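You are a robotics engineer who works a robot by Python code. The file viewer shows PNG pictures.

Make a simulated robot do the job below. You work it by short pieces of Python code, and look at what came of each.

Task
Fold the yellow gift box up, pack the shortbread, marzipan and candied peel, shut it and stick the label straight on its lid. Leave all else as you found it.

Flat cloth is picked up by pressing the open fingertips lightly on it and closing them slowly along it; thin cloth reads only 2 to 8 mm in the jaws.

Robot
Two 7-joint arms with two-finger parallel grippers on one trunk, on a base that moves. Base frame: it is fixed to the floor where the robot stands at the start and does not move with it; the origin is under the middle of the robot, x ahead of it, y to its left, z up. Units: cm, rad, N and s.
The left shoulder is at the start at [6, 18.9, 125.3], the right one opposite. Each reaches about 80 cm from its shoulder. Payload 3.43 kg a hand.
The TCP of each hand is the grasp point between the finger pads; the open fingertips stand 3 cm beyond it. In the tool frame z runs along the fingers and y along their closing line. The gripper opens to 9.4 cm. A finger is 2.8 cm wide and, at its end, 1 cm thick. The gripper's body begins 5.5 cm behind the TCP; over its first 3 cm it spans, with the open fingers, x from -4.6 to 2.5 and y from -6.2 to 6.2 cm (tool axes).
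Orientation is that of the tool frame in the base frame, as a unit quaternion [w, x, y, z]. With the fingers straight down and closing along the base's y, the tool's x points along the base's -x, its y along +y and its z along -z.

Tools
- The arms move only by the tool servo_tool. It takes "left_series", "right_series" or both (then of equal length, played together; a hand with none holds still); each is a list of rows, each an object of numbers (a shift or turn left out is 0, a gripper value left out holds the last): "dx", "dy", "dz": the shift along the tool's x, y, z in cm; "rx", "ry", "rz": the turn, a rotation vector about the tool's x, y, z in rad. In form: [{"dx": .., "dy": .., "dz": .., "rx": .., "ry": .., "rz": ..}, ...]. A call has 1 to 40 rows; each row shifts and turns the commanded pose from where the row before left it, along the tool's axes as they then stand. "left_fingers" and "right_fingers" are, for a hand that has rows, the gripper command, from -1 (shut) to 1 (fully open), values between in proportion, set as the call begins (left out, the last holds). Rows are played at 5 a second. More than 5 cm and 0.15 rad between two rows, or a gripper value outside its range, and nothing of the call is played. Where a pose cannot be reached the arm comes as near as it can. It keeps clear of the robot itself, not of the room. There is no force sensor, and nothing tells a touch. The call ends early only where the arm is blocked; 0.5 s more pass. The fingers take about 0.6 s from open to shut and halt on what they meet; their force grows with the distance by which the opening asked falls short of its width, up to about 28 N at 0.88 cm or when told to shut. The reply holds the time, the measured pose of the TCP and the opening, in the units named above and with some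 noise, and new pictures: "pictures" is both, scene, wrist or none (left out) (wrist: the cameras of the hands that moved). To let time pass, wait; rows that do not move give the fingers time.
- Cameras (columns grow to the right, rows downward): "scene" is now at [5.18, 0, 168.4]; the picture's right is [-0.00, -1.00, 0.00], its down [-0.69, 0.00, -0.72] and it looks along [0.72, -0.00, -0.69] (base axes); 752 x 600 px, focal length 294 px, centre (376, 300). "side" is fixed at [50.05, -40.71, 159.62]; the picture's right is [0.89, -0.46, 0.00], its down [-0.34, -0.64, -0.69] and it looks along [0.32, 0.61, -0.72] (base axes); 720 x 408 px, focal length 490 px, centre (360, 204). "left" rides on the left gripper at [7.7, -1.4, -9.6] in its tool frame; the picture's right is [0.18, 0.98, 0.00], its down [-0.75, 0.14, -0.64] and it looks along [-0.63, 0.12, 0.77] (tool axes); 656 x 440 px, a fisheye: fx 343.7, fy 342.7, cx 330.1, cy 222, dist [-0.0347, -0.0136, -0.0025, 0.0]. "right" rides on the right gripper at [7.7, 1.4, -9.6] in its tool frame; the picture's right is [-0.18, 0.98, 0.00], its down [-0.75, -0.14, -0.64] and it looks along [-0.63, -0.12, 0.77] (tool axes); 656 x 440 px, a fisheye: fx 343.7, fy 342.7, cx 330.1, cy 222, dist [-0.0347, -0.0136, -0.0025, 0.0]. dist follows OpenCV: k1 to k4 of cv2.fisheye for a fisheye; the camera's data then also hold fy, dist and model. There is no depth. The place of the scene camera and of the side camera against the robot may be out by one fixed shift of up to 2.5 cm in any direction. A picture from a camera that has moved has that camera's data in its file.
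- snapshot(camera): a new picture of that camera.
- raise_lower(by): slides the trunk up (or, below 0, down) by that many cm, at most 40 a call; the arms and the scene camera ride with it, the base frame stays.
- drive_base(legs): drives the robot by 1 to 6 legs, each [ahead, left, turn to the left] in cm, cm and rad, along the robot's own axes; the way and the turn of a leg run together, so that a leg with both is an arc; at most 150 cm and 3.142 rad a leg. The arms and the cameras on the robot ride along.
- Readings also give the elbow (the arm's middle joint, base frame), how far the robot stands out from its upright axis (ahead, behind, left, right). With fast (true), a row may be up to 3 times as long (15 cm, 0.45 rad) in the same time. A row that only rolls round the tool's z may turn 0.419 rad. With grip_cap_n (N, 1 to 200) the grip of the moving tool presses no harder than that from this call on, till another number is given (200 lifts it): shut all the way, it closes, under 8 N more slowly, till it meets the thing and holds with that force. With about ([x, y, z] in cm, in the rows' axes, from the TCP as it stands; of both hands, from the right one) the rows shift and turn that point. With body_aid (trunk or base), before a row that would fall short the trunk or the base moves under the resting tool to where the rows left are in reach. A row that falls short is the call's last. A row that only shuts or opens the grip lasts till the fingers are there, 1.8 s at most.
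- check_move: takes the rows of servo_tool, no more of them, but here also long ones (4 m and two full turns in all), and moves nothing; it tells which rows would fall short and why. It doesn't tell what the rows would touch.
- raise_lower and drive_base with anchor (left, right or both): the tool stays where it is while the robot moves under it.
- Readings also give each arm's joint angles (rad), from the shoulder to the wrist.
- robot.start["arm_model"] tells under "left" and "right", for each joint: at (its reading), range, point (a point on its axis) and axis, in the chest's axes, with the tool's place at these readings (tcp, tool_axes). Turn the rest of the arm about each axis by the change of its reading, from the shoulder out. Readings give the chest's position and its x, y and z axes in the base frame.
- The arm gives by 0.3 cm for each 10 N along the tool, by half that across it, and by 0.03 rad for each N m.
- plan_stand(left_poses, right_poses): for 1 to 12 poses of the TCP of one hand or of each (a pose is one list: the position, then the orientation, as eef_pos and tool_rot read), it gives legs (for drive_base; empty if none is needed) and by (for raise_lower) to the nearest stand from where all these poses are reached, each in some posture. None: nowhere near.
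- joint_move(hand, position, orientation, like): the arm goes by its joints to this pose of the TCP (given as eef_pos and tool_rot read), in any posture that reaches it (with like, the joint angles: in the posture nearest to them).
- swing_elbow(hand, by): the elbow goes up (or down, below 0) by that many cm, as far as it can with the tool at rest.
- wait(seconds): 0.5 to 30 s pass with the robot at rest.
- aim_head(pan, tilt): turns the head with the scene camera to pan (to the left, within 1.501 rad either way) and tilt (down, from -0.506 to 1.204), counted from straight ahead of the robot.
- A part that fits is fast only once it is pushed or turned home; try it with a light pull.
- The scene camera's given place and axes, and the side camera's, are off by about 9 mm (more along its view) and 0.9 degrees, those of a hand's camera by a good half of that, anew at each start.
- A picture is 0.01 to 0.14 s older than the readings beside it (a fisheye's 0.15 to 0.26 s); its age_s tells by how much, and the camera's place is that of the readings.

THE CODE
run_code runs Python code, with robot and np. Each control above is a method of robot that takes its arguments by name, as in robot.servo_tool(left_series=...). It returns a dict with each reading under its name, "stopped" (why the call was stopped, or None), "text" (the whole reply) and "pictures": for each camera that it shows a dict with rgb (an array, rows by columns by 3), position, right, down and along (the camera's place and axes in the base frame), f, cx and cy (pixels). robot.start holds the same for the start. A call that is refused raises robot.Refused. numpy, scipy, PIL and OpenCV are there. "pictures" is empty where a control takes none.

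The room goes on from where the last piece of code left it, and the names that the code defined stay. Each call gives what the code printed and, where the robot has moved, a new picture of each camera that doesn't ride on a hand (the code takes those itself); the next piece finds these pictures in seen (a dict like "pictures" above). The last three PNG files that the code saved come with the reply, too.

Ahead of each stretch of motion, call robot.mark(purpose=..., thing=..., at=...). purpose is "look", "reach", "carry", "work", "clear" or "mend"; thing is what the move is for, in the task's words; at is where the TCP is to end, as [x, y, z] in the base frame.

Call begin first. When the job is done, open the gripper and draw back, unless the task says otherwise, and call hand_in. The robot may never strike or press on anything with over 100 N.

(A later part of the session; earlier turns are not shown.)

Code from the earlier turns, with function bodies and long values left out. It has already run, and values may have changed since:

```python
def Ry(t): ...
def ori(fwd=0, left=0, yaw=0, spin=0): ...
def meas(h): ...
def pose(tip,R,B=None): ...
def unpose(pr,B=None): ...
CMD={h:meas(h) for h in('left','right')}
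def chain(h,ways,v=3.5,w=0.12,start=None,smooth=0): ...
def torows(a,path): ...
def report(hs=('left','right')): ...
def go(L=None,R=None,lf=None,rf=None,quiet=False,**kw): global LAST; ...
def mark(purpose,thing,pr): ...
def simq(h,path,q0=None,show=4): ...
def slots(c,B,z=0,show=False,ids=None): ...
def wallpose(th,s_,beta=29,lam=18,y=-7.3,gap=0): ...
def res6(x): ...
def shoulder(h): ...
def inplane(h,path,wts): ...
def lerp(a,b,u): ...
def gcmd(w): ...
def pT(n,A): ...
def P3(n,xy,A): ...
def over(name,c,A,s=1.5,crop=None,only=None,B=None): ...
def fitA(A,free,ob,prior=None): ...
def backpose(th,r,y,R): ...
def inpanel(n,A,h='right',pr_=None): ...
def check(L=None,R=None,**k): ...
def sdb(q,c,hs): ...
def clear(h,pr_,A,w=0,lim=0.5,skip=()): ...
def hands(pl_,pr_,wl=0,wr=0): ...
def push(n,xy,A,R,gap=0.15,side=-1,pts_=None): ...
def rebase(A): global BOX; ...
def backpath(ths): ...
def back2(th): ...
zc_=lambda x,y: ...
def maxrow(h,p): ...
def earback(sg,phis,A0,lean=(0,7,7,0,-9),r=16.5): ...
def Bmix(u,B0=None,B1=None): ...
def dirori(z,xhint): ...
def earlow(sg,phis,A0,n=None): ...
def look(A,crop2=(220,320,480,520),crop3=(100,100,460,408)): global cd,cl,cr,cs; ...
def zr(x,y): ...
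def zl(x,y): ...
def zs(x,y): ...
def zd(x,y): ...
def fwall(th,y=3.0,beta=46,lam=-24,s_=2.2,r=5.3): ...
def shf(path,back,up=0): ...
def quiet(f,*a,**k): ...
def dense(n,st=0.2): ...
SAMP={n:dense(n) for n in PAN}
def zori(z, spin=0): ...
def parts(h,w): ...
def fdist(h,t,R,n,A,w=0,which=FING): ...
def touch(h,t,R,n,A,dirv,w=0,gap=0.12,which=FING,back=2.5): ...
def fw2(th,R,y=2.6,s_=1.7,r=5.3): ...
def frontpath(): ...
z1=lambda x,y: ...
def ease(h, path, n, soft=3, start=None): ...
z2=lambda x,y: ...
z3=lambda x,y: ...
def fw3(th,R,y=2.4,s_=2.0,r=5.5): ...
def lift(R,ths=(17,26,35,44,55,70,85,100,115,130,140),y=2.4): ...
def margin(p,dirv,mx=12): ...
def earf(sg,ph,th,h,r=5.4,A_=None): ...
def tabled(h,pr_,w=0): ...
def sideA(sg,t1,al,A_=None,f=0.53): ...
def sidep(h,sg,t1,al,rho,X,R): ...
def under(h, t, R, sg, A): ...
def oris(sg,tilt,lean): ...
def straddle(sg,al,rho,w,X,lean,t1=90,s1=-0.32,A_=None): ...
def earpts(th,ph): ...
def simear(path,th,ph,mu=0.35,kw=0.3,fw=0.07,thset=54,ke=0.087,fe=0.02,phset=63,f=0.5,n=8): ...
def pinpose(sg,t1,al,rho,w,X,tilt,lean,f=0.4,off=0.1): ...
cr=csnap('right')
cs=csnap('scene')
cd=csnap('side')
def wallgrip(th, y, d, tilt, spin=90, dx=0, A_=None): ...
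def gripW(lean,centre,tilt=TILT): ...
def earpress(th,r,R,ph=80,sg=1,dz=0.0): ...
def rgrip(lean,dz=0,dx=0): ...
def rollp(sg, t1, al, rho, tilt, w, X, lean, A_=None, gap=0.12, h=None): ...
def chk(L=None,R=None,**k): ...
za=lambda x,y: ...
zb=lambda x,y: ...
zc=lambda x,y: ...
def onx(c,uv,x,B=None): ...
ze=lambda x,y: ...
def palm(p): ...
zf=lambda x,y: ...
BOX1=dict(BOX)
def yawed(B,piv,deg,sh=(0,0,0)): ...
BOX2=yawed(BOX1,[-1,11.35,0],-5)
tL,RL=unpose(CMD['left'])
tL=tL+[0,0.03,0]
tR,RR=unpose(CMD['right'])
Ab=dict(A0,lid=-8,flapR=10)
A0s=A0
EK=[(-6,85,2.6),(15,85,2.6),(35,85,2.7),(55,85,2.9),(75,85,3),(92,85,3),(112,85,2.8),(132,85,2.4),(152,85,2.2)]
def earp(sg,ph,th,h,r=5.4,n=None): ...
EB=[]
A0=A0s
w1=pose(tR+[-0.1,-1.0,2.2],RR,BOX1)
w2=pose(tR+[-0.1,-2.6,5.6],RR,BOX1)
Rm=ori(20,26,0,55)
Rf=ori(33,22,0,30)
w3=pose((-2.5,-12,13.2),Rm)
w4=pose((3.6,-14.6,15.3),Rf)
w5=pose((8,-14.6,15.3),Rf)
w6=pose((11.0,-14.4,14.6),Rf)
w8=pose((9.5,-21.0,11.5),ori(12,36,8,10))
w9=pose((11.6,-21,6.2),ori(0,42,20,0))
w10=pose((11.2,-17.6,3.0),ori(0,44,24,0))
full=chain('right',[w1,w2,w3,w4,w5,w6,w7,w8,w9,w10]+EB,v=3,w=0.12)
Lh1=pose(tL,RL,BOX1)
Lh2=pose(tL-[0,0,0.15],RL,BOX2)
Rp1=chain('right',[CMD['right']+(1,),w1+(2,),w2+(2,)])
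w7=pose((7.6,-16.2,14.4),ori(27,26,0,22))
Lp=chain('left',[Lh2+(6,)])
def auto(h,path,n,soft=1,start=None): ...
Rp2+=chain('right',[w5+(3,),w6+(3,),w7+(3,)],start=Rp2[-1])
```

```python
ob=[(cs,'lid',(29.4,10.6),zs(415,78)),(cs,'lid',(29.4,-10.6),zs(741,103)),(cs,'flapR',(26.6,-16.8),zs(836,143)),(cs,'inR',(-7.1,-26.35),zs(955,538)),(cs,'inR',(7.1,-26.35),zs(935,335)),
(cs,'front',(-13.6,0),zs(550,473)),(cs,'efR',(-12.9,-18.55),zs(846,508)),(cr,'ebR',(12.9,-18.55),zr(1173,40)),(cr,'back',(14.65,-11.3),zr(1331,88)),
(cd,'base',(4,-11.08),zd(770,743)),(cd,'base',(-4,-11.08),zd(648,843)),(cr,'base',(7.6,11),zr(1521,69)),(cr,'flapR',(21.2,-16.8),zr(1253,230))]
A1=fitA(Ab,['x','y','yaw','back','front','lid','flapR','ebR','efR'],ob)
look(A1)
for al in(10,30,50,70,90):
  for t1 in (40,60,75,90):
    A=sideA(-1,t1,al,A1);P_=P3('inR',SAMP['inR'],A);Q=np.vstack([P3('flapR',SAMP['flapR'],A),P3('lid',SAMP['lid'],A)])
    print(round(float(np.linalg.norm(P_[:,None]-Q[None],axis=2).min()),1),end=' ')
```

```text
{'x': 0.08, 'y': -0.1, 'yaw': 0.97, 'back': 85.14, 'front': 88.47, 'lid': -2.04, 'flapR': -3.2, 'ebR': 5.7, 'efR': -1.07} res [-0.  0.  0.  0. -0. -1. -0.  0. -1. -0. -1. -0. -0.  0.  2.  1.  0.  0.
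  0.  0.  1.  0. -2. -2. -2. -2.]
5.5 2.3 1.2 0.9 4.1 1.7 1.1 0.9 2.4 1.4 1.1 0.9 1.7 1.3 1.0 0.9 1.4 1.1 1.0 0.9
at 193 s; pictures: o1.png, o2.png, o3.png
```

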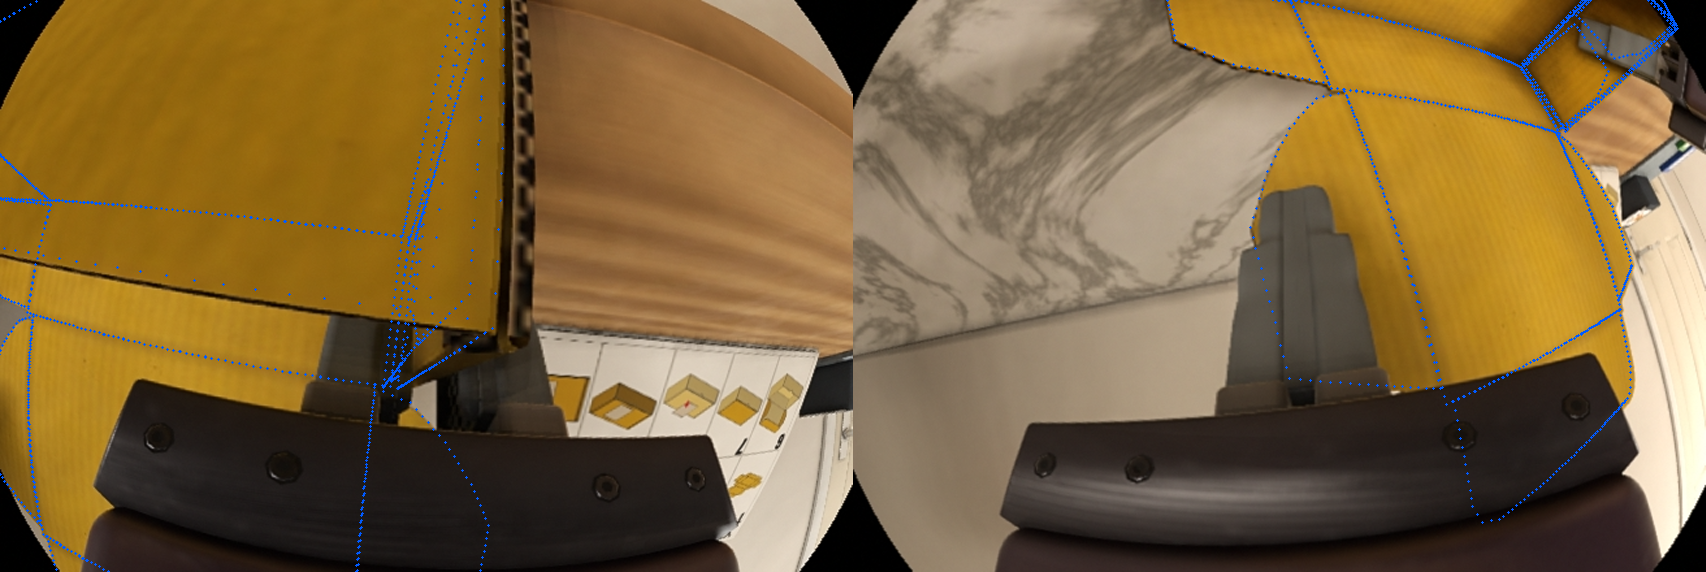

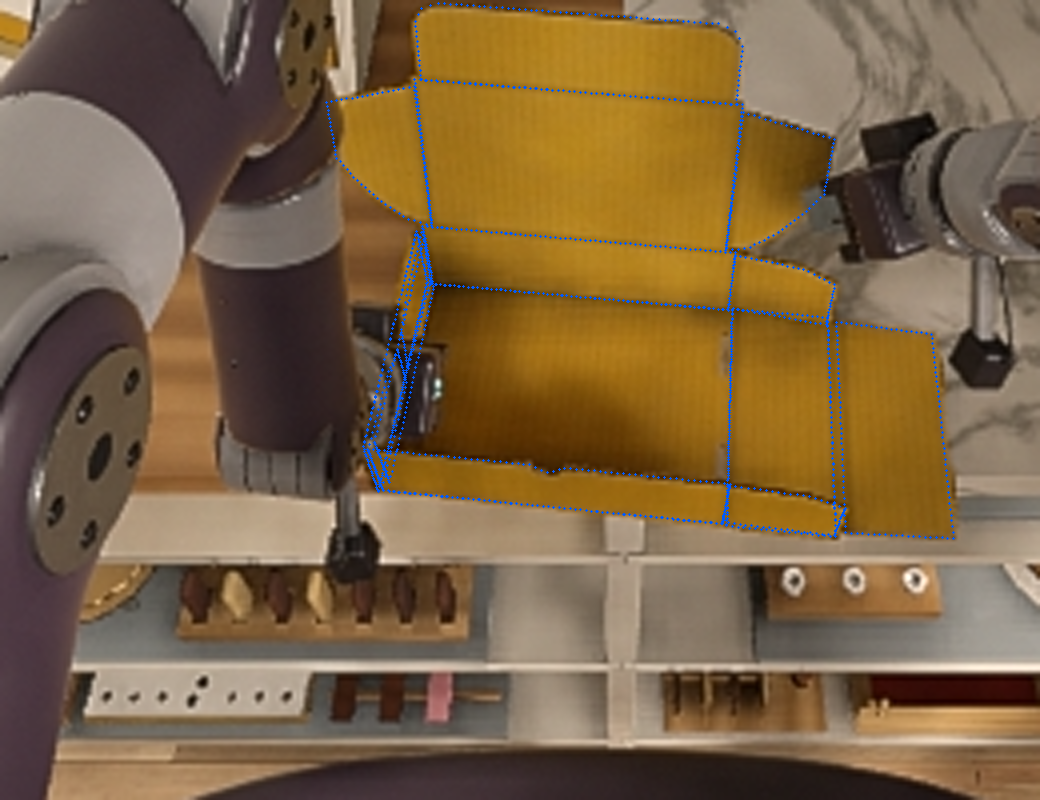

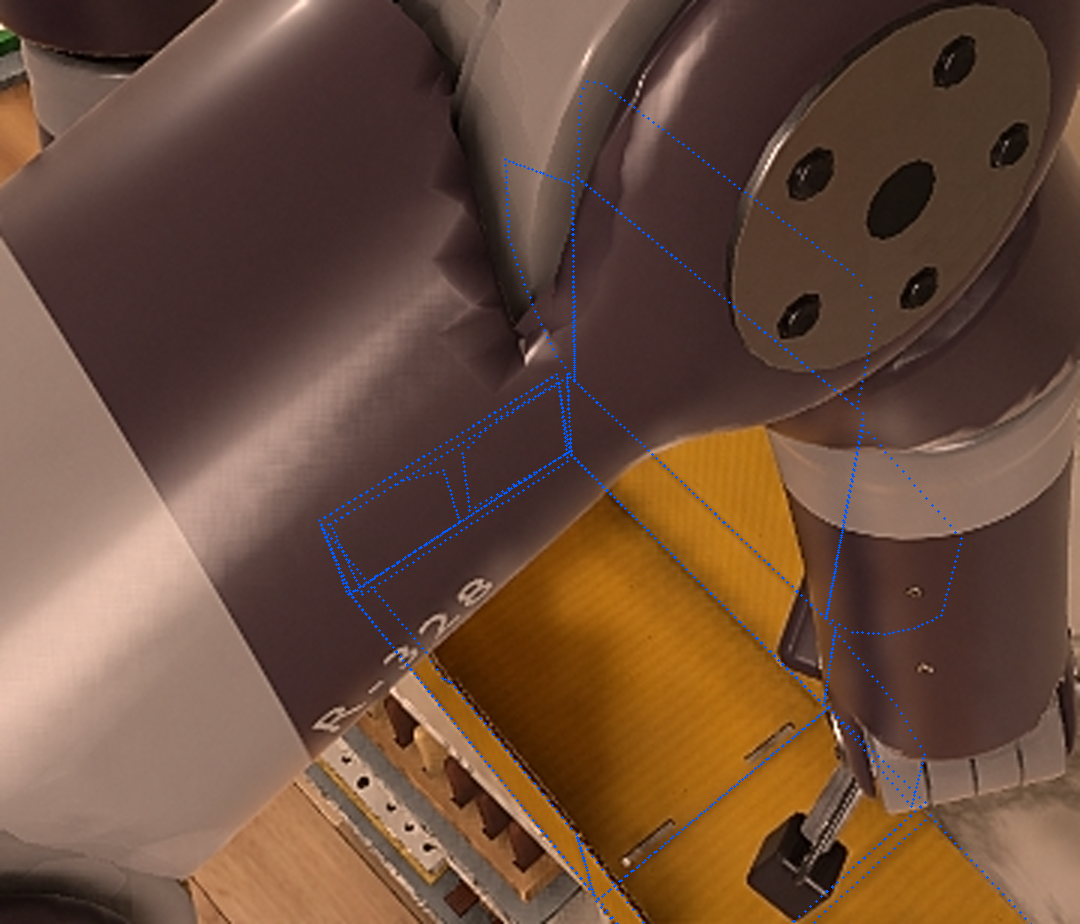

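```python
A0=rebase(A1);PL=meas('left')
EK=[(-4,85,2.6),(15,85,2.6),(35,85,2.7),(55,85,2.9),(75,85,3),(92,85,3),(112,85,2.8),(132,85,2.4),(153,85,2.2)]
EB=[earp(-1,*k) for k in EK]
way=[pose((7.6,-19.3,12.3),ori(18,32,4,14)),pose((10.6,-21.2,8.0),ori(6,39,15,4)),pose((11.5,-19.2,4.2),ori(0,43,22,0))]
P1=auto('right',chain('right',way+[EB[0][0]],v=0.6,w=0.03,smooth=5),10,1)
print([clear('right',p,A0,0,1.0) for p in P1])
P2=auto('right',chain('right',[e[0] for e in EB[1:]],v=0.4,w=0.02,start=P1[-1],smooth=2),15,1,start=P1[-1])
RB=[earp(-1,*k) for k in[(135,85,3.6),(115,85,5.6),(98,85,8.0)]]
for p,A in RB: print(unpose(p)[0].round(1),clear('right',p,A,0,0.8))
A2=dict(A0,ebR=77)
FK=[(-8,88.5,2.6),(12,88.5,2.6),(32,88.5,2.7),(52,88.5,2.9),(72,88.5,3),(92,88.5,3),(112,88.5,2.8),(132,88.5,2.5),(153,88.5,2.3)]
EF=[earf(-1,*k,A_=A2) for k in FK]
for (p,A),k in zip(EF,FK): print(k[0],unpose(p)[0].round(1),clear('right',p,A,0,1.0),tabled('right',p),hands(PL,p,1.3,0))
way2=[pose((-2.5,-14.6,9.6),ori(0,50,8)),pose((-8.5,-17.2,9.2),ori(0,50,-16)),pose((-11.0,-17.2,5.8),ori(0,50,-28))]
P3_=auto('right',chain('right',[r[0] for r in RB]+way2+[EF[0][0]],v=0.6,w=0.03,start=P2[-1],smooth=4),14,1,start=P2[-1])
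print([clear('right',p,A2,0,1.0,skip=('ebR',) if i<6 else ()) for i,p in enumerate(P3_)])
P4=auto('right',chain('right',[e[0] for e in EF[1:]],v=0.4,w=0.02,start=P3_[-1],smooth=2),15,1,start=P3_[-1])
print(len(P1),len(P2),len(P3_),len(P4));chk(R=P1+P2+P3_+P4);simq('right',P1+P2+P3_+P4,show=5)
```

```text
box in T [5.57 2.96 0.  ] -5.3
[['tip-/flapR 0.8'], [], [], [], [], [], [], [], [], ['tip+/ebR 1.0']]
[ 3.7 -7.9  3.8] ['tip+/ebR 0.0', 'tip-/ebR 0.6']
[ 2.9 -9.6  5.9] ['tip+/ebR 0.2', 'tip-/ebR 0.6']
[  2.8 -11.4   8.3] []
-8 [ -9.9 -16.4   2.4] ['tip+/efR 0.1', 'mid+/efR 0.4', 'tip-/efR 0.3', 'mid-/efR 1.0'] ('tip-', 5.47) (22.4, 'body', 'tip+')
12 [ -7.9 -16.9   2.4] ['tip+/efR 0.1', 'mid+/efR 0.7', 'tip-/efR 0.4'] ('tip-', 3.69) (22.6, 'body', 'tip+')
32 [ -5.8 -16.5   2.6] ['tip+/efR 0.1', 'mid+/efR 0.9', 'tip-/efR 0.6'] ('tip-', 2.27) (22.2, 'body', 'tip+')
52 [ -4.  -15.4   2.8] ['tip+/efR 0.1', 'tip-/efR 0.6'] ('tip-', 2.3) (21.2, 'body', 'tip+')
72 [ -2.8 -13.6   3. ] ['tip+/efR 0.0', 'tip-/efR 0.6'] ('tip-', 2.41) (19.7, 'body', 'tip+')
92 [ -2.3 -11.7   3. ] ['tip+/efR 0.1', 'tip-/efR 0.6'] ('tip-', 2.4) (18.1, 'body', 'tip+')
112 [ -2.3 -10.1   2.8] ['tip+/efR 0.1', 'tip-/efR 0.5'] ('tip-', 2.18) (16.7, 'body', 'tip+')
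132 [-2.9 -8.5  2.5] ['tip+/efR 0.1', 'tip-/efR 0.5'] ('tip-', 1.86) (15.3, 'body', 'tip+')
153 [-4.  -7.1  2.2] ['tip+/efR 0.1', 'tip-/efR 0.4', 'blk/ebR 0.9'] ('tip-', 1.63) (13.9, 'body', 'tip+')
[[], [], [], [], [], [], [], [], [], [], [], [], [], ['tip+/efR 0.7']]
10 15 14 15
every row is in reach
4 [ 0.32  1.07  0.06  1.58 -2.21 -0.83  1.75] 0.0 0.0 dq 0.23 wrist [ 48. -33. -12.]
9 [ 0.23  1.51 -0.06  1.08 -2.43 -1.17  2.14] 0.0 0.0 dq 0.02 wrist [ 55. -30. -21.]
14 [ 0.3   1.24  0.15  1.53 -1.98 -0.88  1.84] 0.0 0.0 dq 0.13 wrist [ 44. -31. -21.]
19 [ 0.23  1.08  0.42  1.79 -1.2  -0.94  1.39] 0.0 0.0 dq 0.16 wrist [ 35. -25. -22.]
24 [-0.1   1.07  0.52  1.82 -0.51 -1.14  1.4 ] 0.0 0.0 dq 0.07 wrist [ 32. -16. -23.]
29 [ 0.27  0.93  0.34  1.91 -1.49 -0.9   1.51] 0.0 0.0 dq 0.20 wrist [ 36. -27. -16.]
34 [ 0.49  0.83  0.47  2.07 -1.56 -0.85  1.25] 0.0 0.0 dq 0.17 wrist [ 28. -31. -16.]
39 [ 0.53  1.    0.75  1.95 -1.09 -1.04  0.91] 0.0 0.0 dq 0.03 wrist [ 20. -28. -22.]
44 [ 0.4   1.04  0.52  1.83 -1.41 -0.91  1.25] 0.0 0.0 dq 0.07 wrist [ 30. -29. -22.]
49 [ 0.25  1.17  0.38  1.66 -1.71 -0.97  1.49] 0.0 0.0 dq 0.05 wrist [ 37. -27. -24.]
53 [ 0.13  1.23  0.33  1.58 -1.85 -0.99  1.57] 0.0 0.0 dq 0.02 wrist [ 40. -23. -25.]
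at 193 s; pictures: scene, side
```

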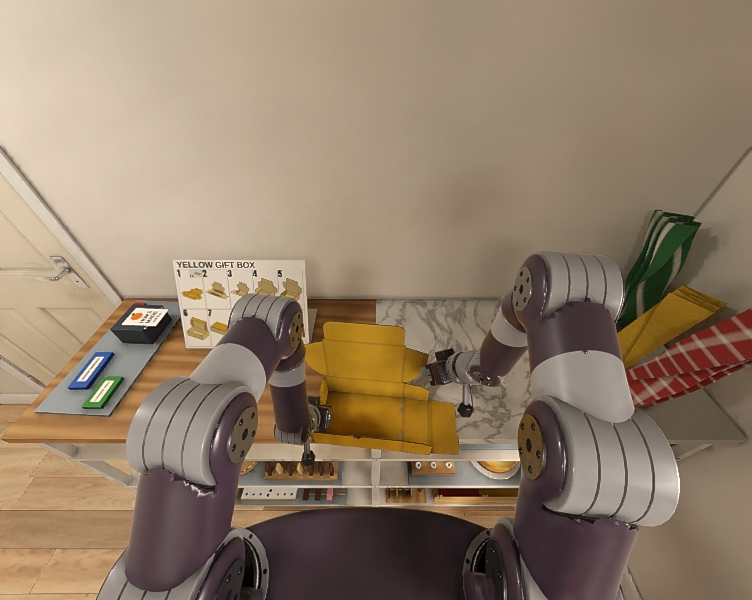

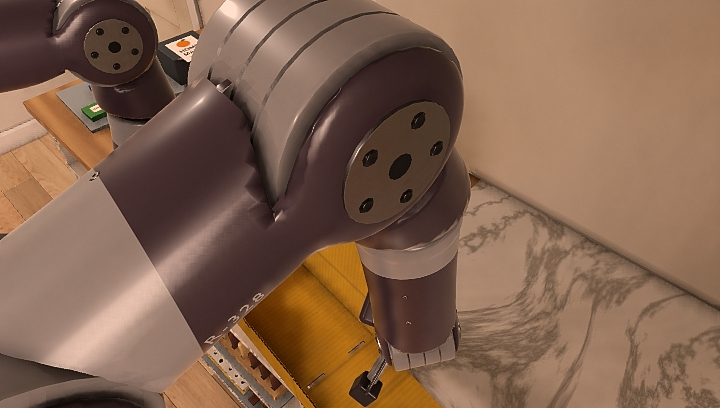

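```python
mark('reach','back right ear of the gift box',P1[-1]);go(R=P1,quiet=True)
mark('work','back right ear of the gift box',P2[-1]);go(R=P2)
look(dict(A0,ebR=153))
```

```text
left tip [ 0.43 11.4   2.23] err [ 0.06 -0.05  0.08] rot [-0.2 -0.4  0.4] open 1.32 q [-0.15  0.82  0.66  1.91  0.04 -0.86  0.02]
right tip [ 4.58 -6.86  2.17] err [ 0.    0.02 -0.15] rot [-0.4  0.4 -0. ] open 0.02 q [-0.09  1.09  0.49  1.84 -0.51 -1.14  1.4 ]
at 199 s; pictures: scene, side, o1.png, o2.png, o3.png
```

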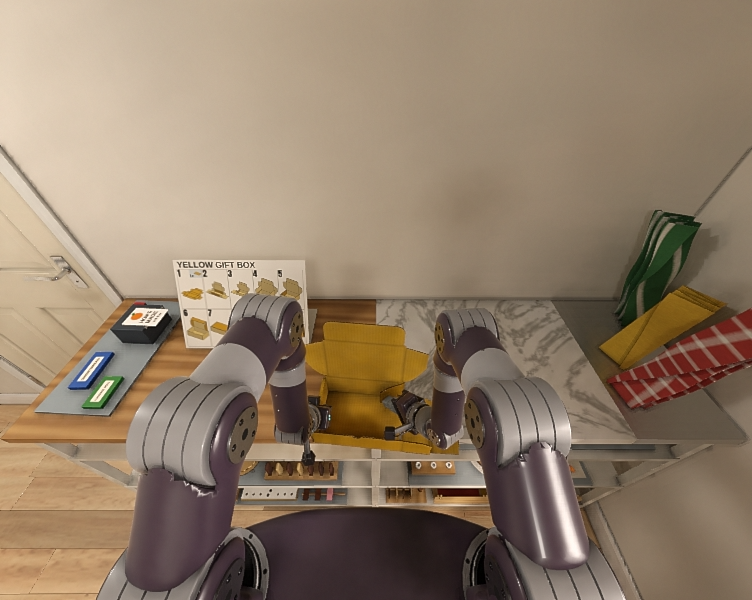

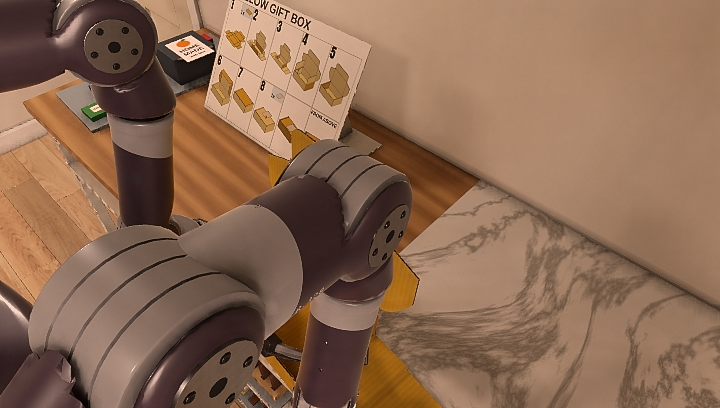

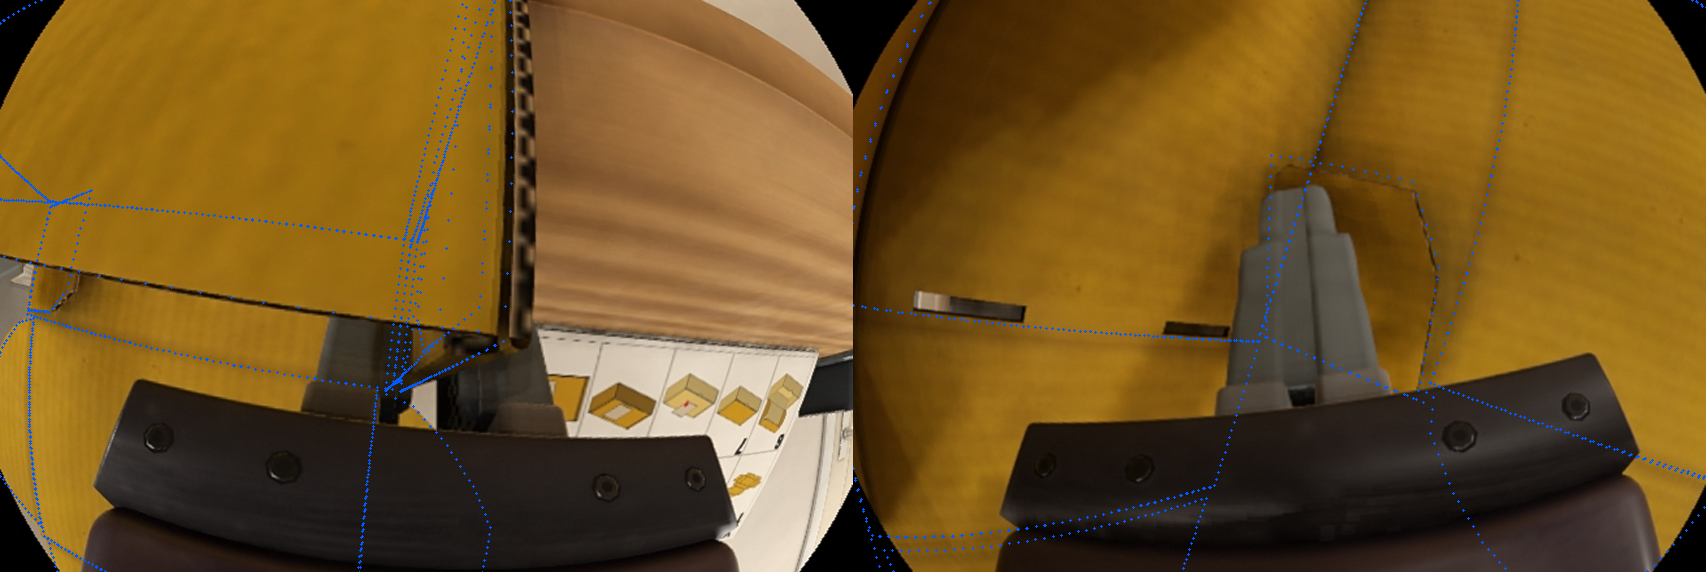

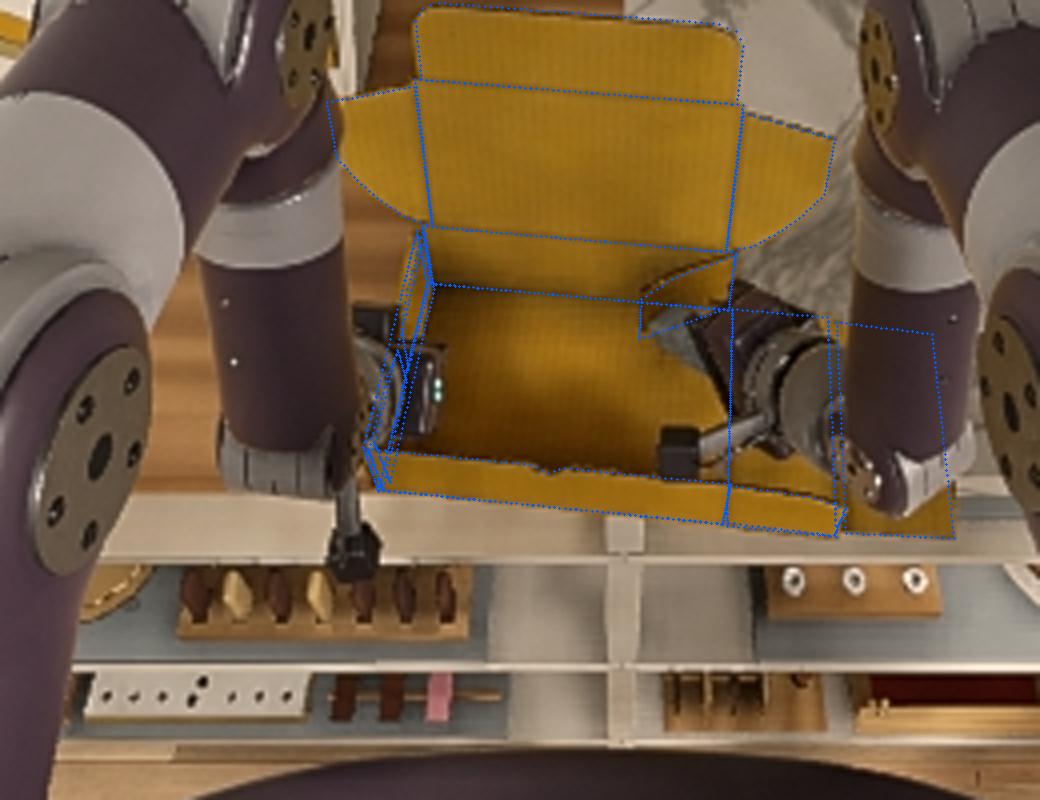

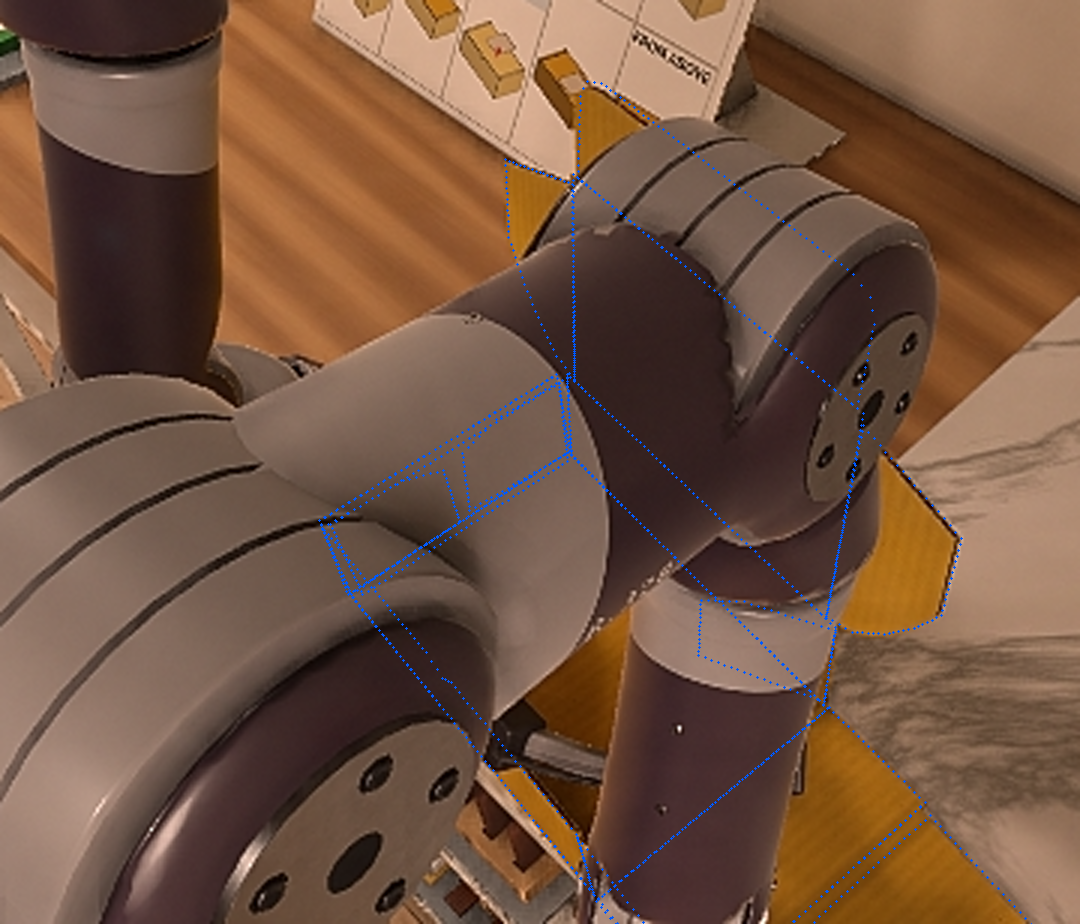

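```python
mark('reach','front right ear of the gift box',P3_[-1]);go(R=P3_)
look(A2)
```

```text
left tip [ 0.42 11.38  2.4 ] err [ 0.05 -0.08  0.25] rot [-0.1 -0.5  0.2] open 1.32 q [-0.14  0.81  0.68  1.9   0.03 -0.85  0.02]
right tip [ -9.79 -16.48   2.26] err [ 0.12 -0.04 -0.13] rot [-0.4  0.1 -0.1] open 0.02 q [ 0.55  1.07  0.67  2.03 -1.04 -1.07  0.84]
at 202 s; pictures: scene, side, o1.png, o2.png, o3.png
```

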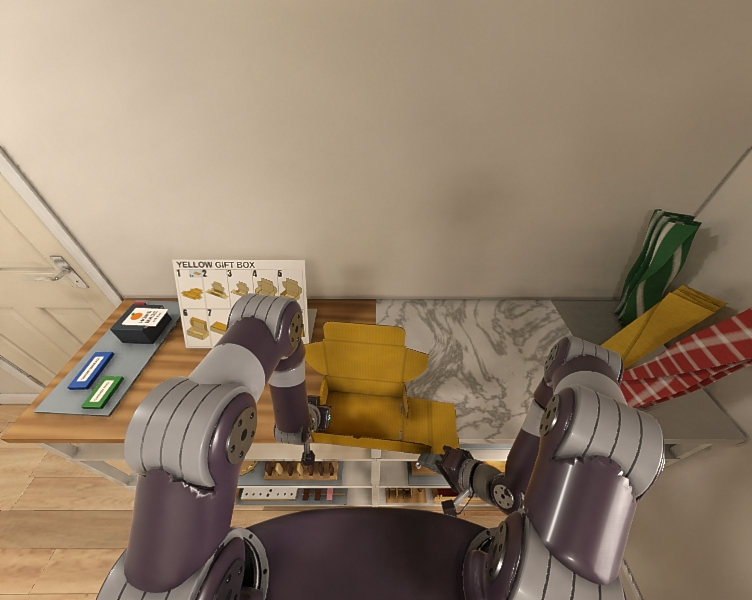

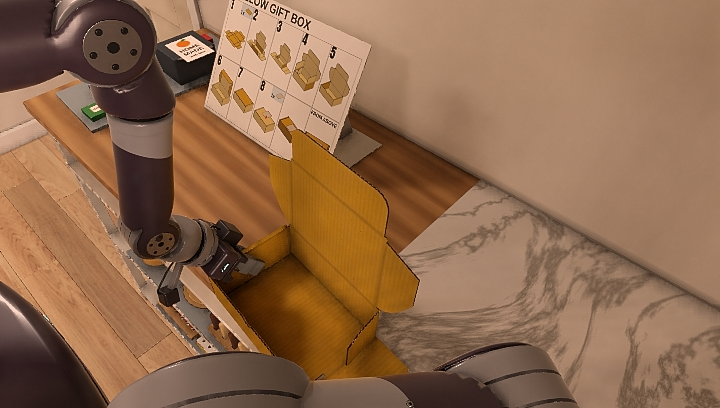

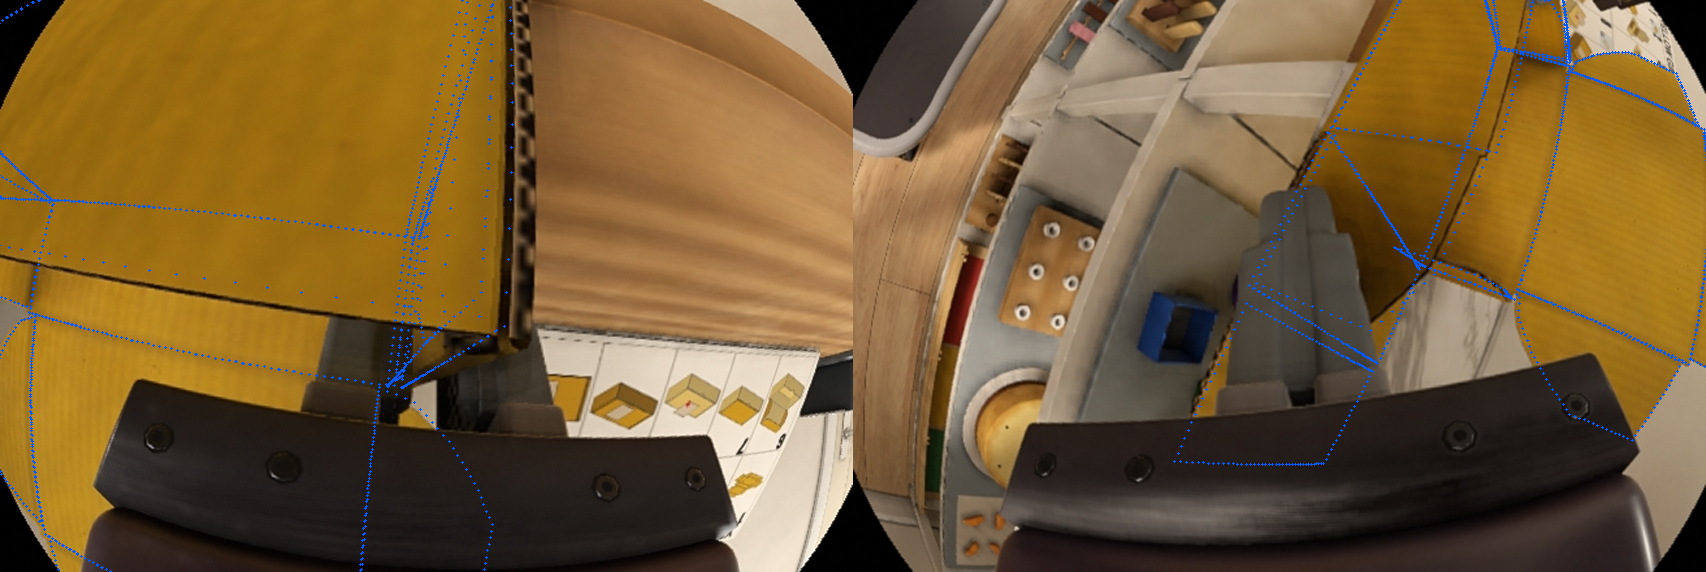

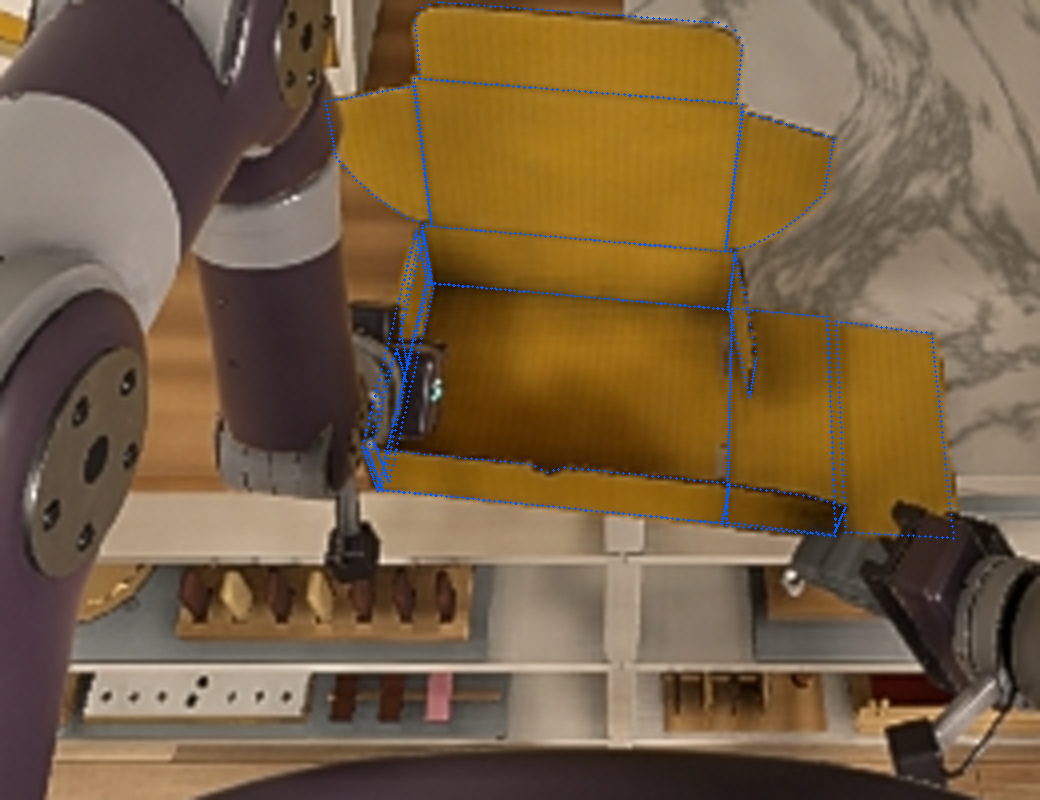

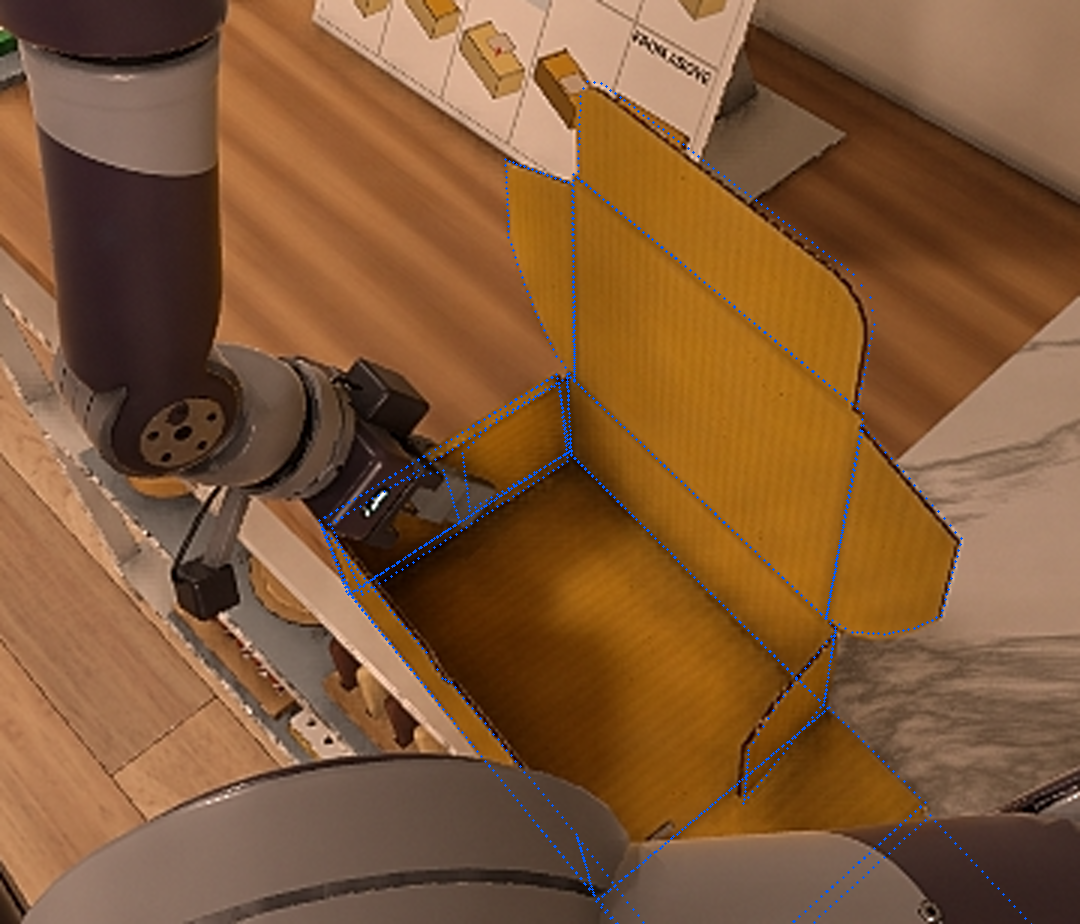

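```python
A0=dict(A2,ebR=78)
mark('work','front right ear of the gift box',P4[-1]);go(R=P4)
look(dict(A0,efR=153))
```

```text
left tip [ 0.4  11.44  2.39] err [ 0.02 -0.02  0.24] rot [-0.1 -0.5  0.2] open 1.32 q [-0.14  0.81  0.68  1.9   0.03 -0.85  0.02]
right tip [-3.86 -7.12  2.14] err [ 0.15 -0.02 -0.1 ] rot [-0.4  0.2 -0.1] open 0.02 q [ 0.14  1.26  0.24  1.64 -1.84 -0.98  1.56]
at 206 s; pictures: scene, side, o1.png, o2.png, o3.png
```

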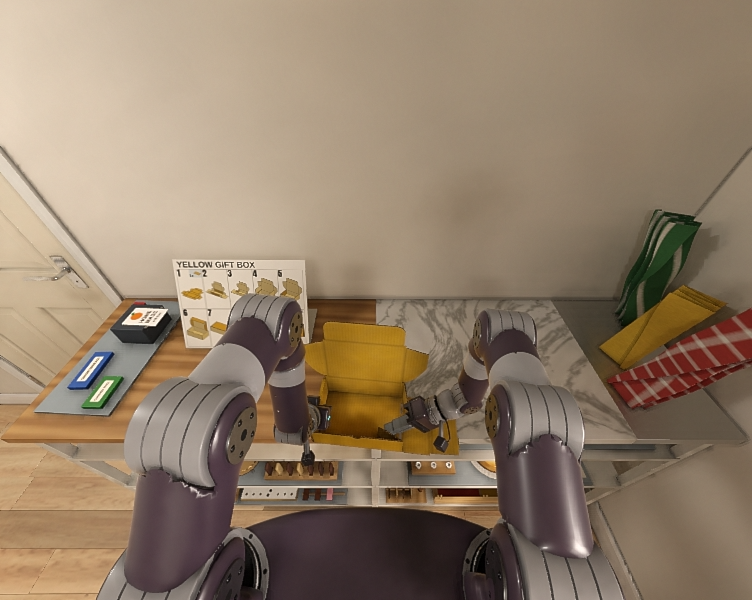

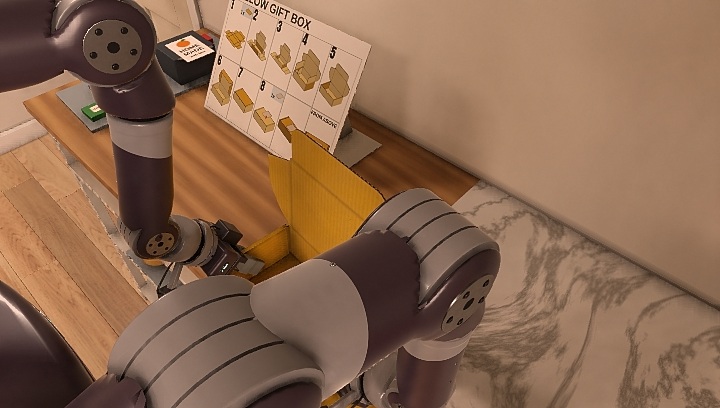

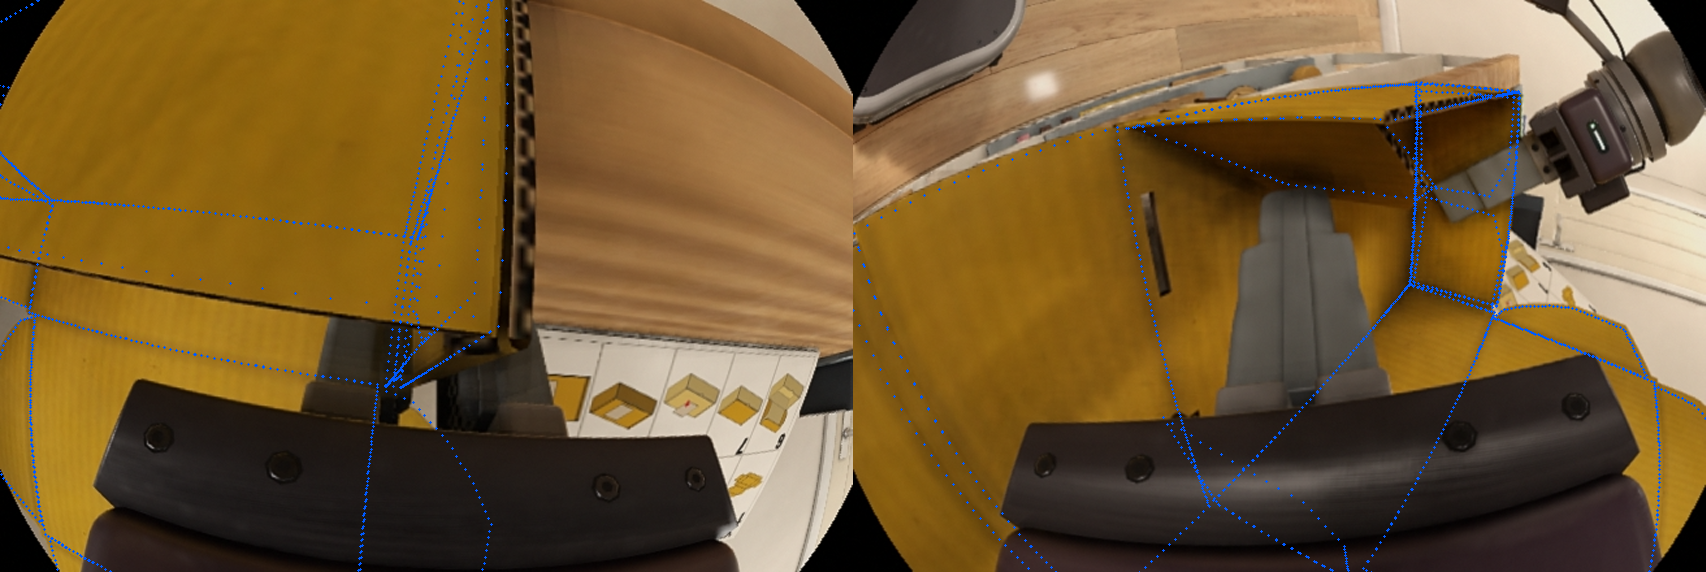

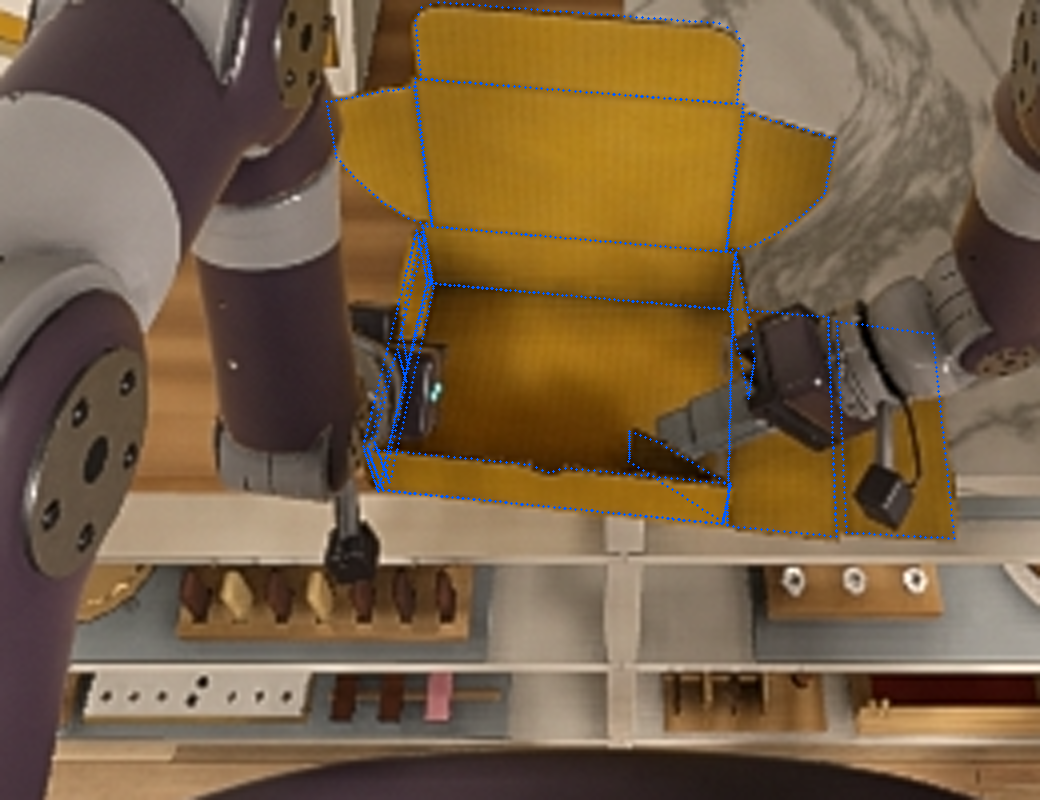

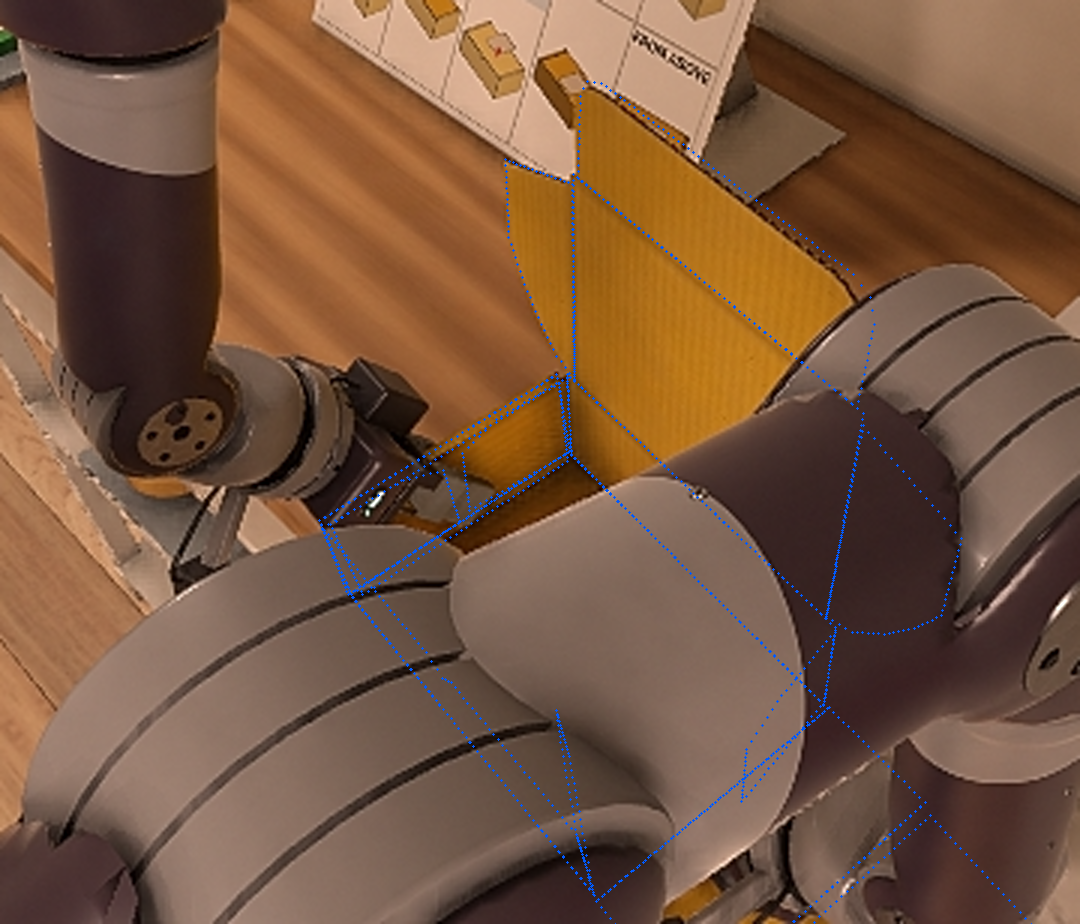

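```python
A0=dict(A0,efR=78);W=6.3
RF=[earf(-1,*k)[0] for k in[(135,88.5,2.5),(112,88.5,2.9),(88,88.5,3.3),(66,88.5,3.8)]]
RK=[(0,0,5.3,50,-5.8,22),(7,5,5.2,50,-5.8,22),(14,10,5.1,50,-5.8,22),(21,14,5.0,50,-5.8,22),(30,18,4.9,50,-5.6,22),(42,22,4.9,50,-4.2,23),(54,25,4.9,50,-1.8,25),(66,29,4.9,51,0.6,27),(76,35,4.9,51,2.2,29),(84,45,4.9,49,2.6,30),(88,60,4.9,41,2.6,31),(90,75,4.9,33,2.6,32),(90,90,4.9,28.5,2.6,32),(90,105,4.9,24,2.6,33)]
RL_=[]
for t1,al,rho,tl,X_,ln in RK:
    p,A=rollp(-1,t1,al,rho,tl,W,X_,ln);t,R=unpose(p);RL_.append(p)
    Rp,tp=pT('inR',A);u=t+(W/2+.5)*R[:,1]
    print(t1,al,'tip',t.round(1),'up',u.round(1),'rho %.1f'%(-((u-tp)@Rp)[1]-19.35),'low pad',(t-W/2*R[:,1]).round(1),clear('right',p,A,W,0.9),tabled('right',p,W),hands(PL,p,1.3,W)[0])
```

```text
0 0 tip [ -5.8 -27.   -6. ] up [ -5.8 -24.7  -3.2] rho 5.3 low pad [ -5.8 -29.   -8.5] ['mid+/inR 0.1'] ('tip+', 1.3) 32.2
7 5 tip [ -5.8 -27.2  -3.2] up [ -5.8 -24.9  -0.4] rho 5.2 low pad [ -5.8 -29.2  -5.6] ['tip+/inR 0.8', 'mid+/inR 0.1'] ('tip+', 1.35) 31.6
14 10 tip [ -5.8 -26.9  -0.6] up [ -5.8 -24.5   2.1] rho 5.1 low pad [ -5.8 -28.9  -3.1] ['tip+/inR 0.8', 'mid+/inR 0.1'] ('tip-', 1.72) 30.6
21 14 tip [ -5.8 -26.1   1.6] up [ -5.8 -23.7   4.4] rho 5.0 low pad [ -5.8 -28.1  -0.8] ['tip+/inR 0.8', 'mid+/inR 0.1'] ('tip-', 1.64) 29.5
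30 18 tip [ -5.6 -24.6   4. ] up [ -5.6 -22.3   6.8] rho 4.9 low pad [ -5.6 -26.6   1.6] ['tip+/inR 0.5', 'mid+/inR 0.1'] ('tip-', 1.93) 27.9
42 22 tip [ -4.2 -22.4   6.4] up [ -4.2 -20.    9.2] rho 4.9 low pad [ -4.2 -24.4   4. ] ['tip+/inR 0.1', 'mid+/inR 0.3'] ('tip-', 3.61) 25.6
54 25 tip [ -1.8 -20.1   8.1] up [ -1.8 -17.7  10.9] rho 4.9 low pad [ -1.8 -22.1   5.6] ['tip+/inR 0.1', 'mid+/inR 0.8'] ('tip-', 4.75) 23.2
66 29 tip [  0.6 -17.2   9.1] up [  0.6 -14.9  11.9] rho 4.9 low pad [  0.6 -19.1   6.6] ['tip+/inR 0.1'] ('tip-', 5.71) 20.4
76 35 tip [  2.2 -14.6   9.4] up [  2.2 -12.3  12.2] rho 4.9 low pad [  2.2 -16.5   7. ] ['tip+/inR 0.1'] ('tip-', 6.01) 18.1
84 45 tip [  2.6 -12.    9. ] up [ 2.6 -9.6 11.7] rho 4.9 low pad [  2.6 -14.    6.6] ['tip+/inR 0.1'] ('tip-', 5.65) 15.5
88 60 tip [  2.6 -10.5   8.3] up [ 2.6 -7.7 10.7] rho 4.9 low pad [  2.6 -12.9   6.2] ['tip-/ebR -0.1', 'tip-/outR 0.7', 'tip+/inR 0.1'] ('tip-', 5.31) 13.7
90 75 tip [ 2.6 -9.7  7.5] up [ 2.6 -6.7  9.5] rho 4.9 low pad [  2.6 -12.4   5.8] ['tip-/ebR -0.4', 'tip-/outR 0.5', 'tip+/inR 0.1'] ('tip-', 4.88) 12.7
90 90 tip [ 2.6 -9.4  6.4] up [ 2.6 -6.2  8.1] rho 4.9 low pad [  2.6 -12.2   4.9] ['tip-/ebR -0.4', 'mid-/ebR 0.6', 'tip-/outR 0.3', 'tip+/inR 0.1'] ('tip-', 4.05) 12.3
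90 105 tip [ 2.6 -9.4  5.4] up [ 2.6 -6.1  6.9] rho 4.9 low pad [  2.6 -12.3   4.1] ['tip-/efR 0.9', 'mid-/efR 0.6', 'tip-/ebR -0.3', 'mid-/ebR 0.2', 'tip-/outR 0.5', 'tip+/inR 0.1'] ('tip-', 3.3) 12.2
at 206 s; pictures: none, as the robot has not moved
```

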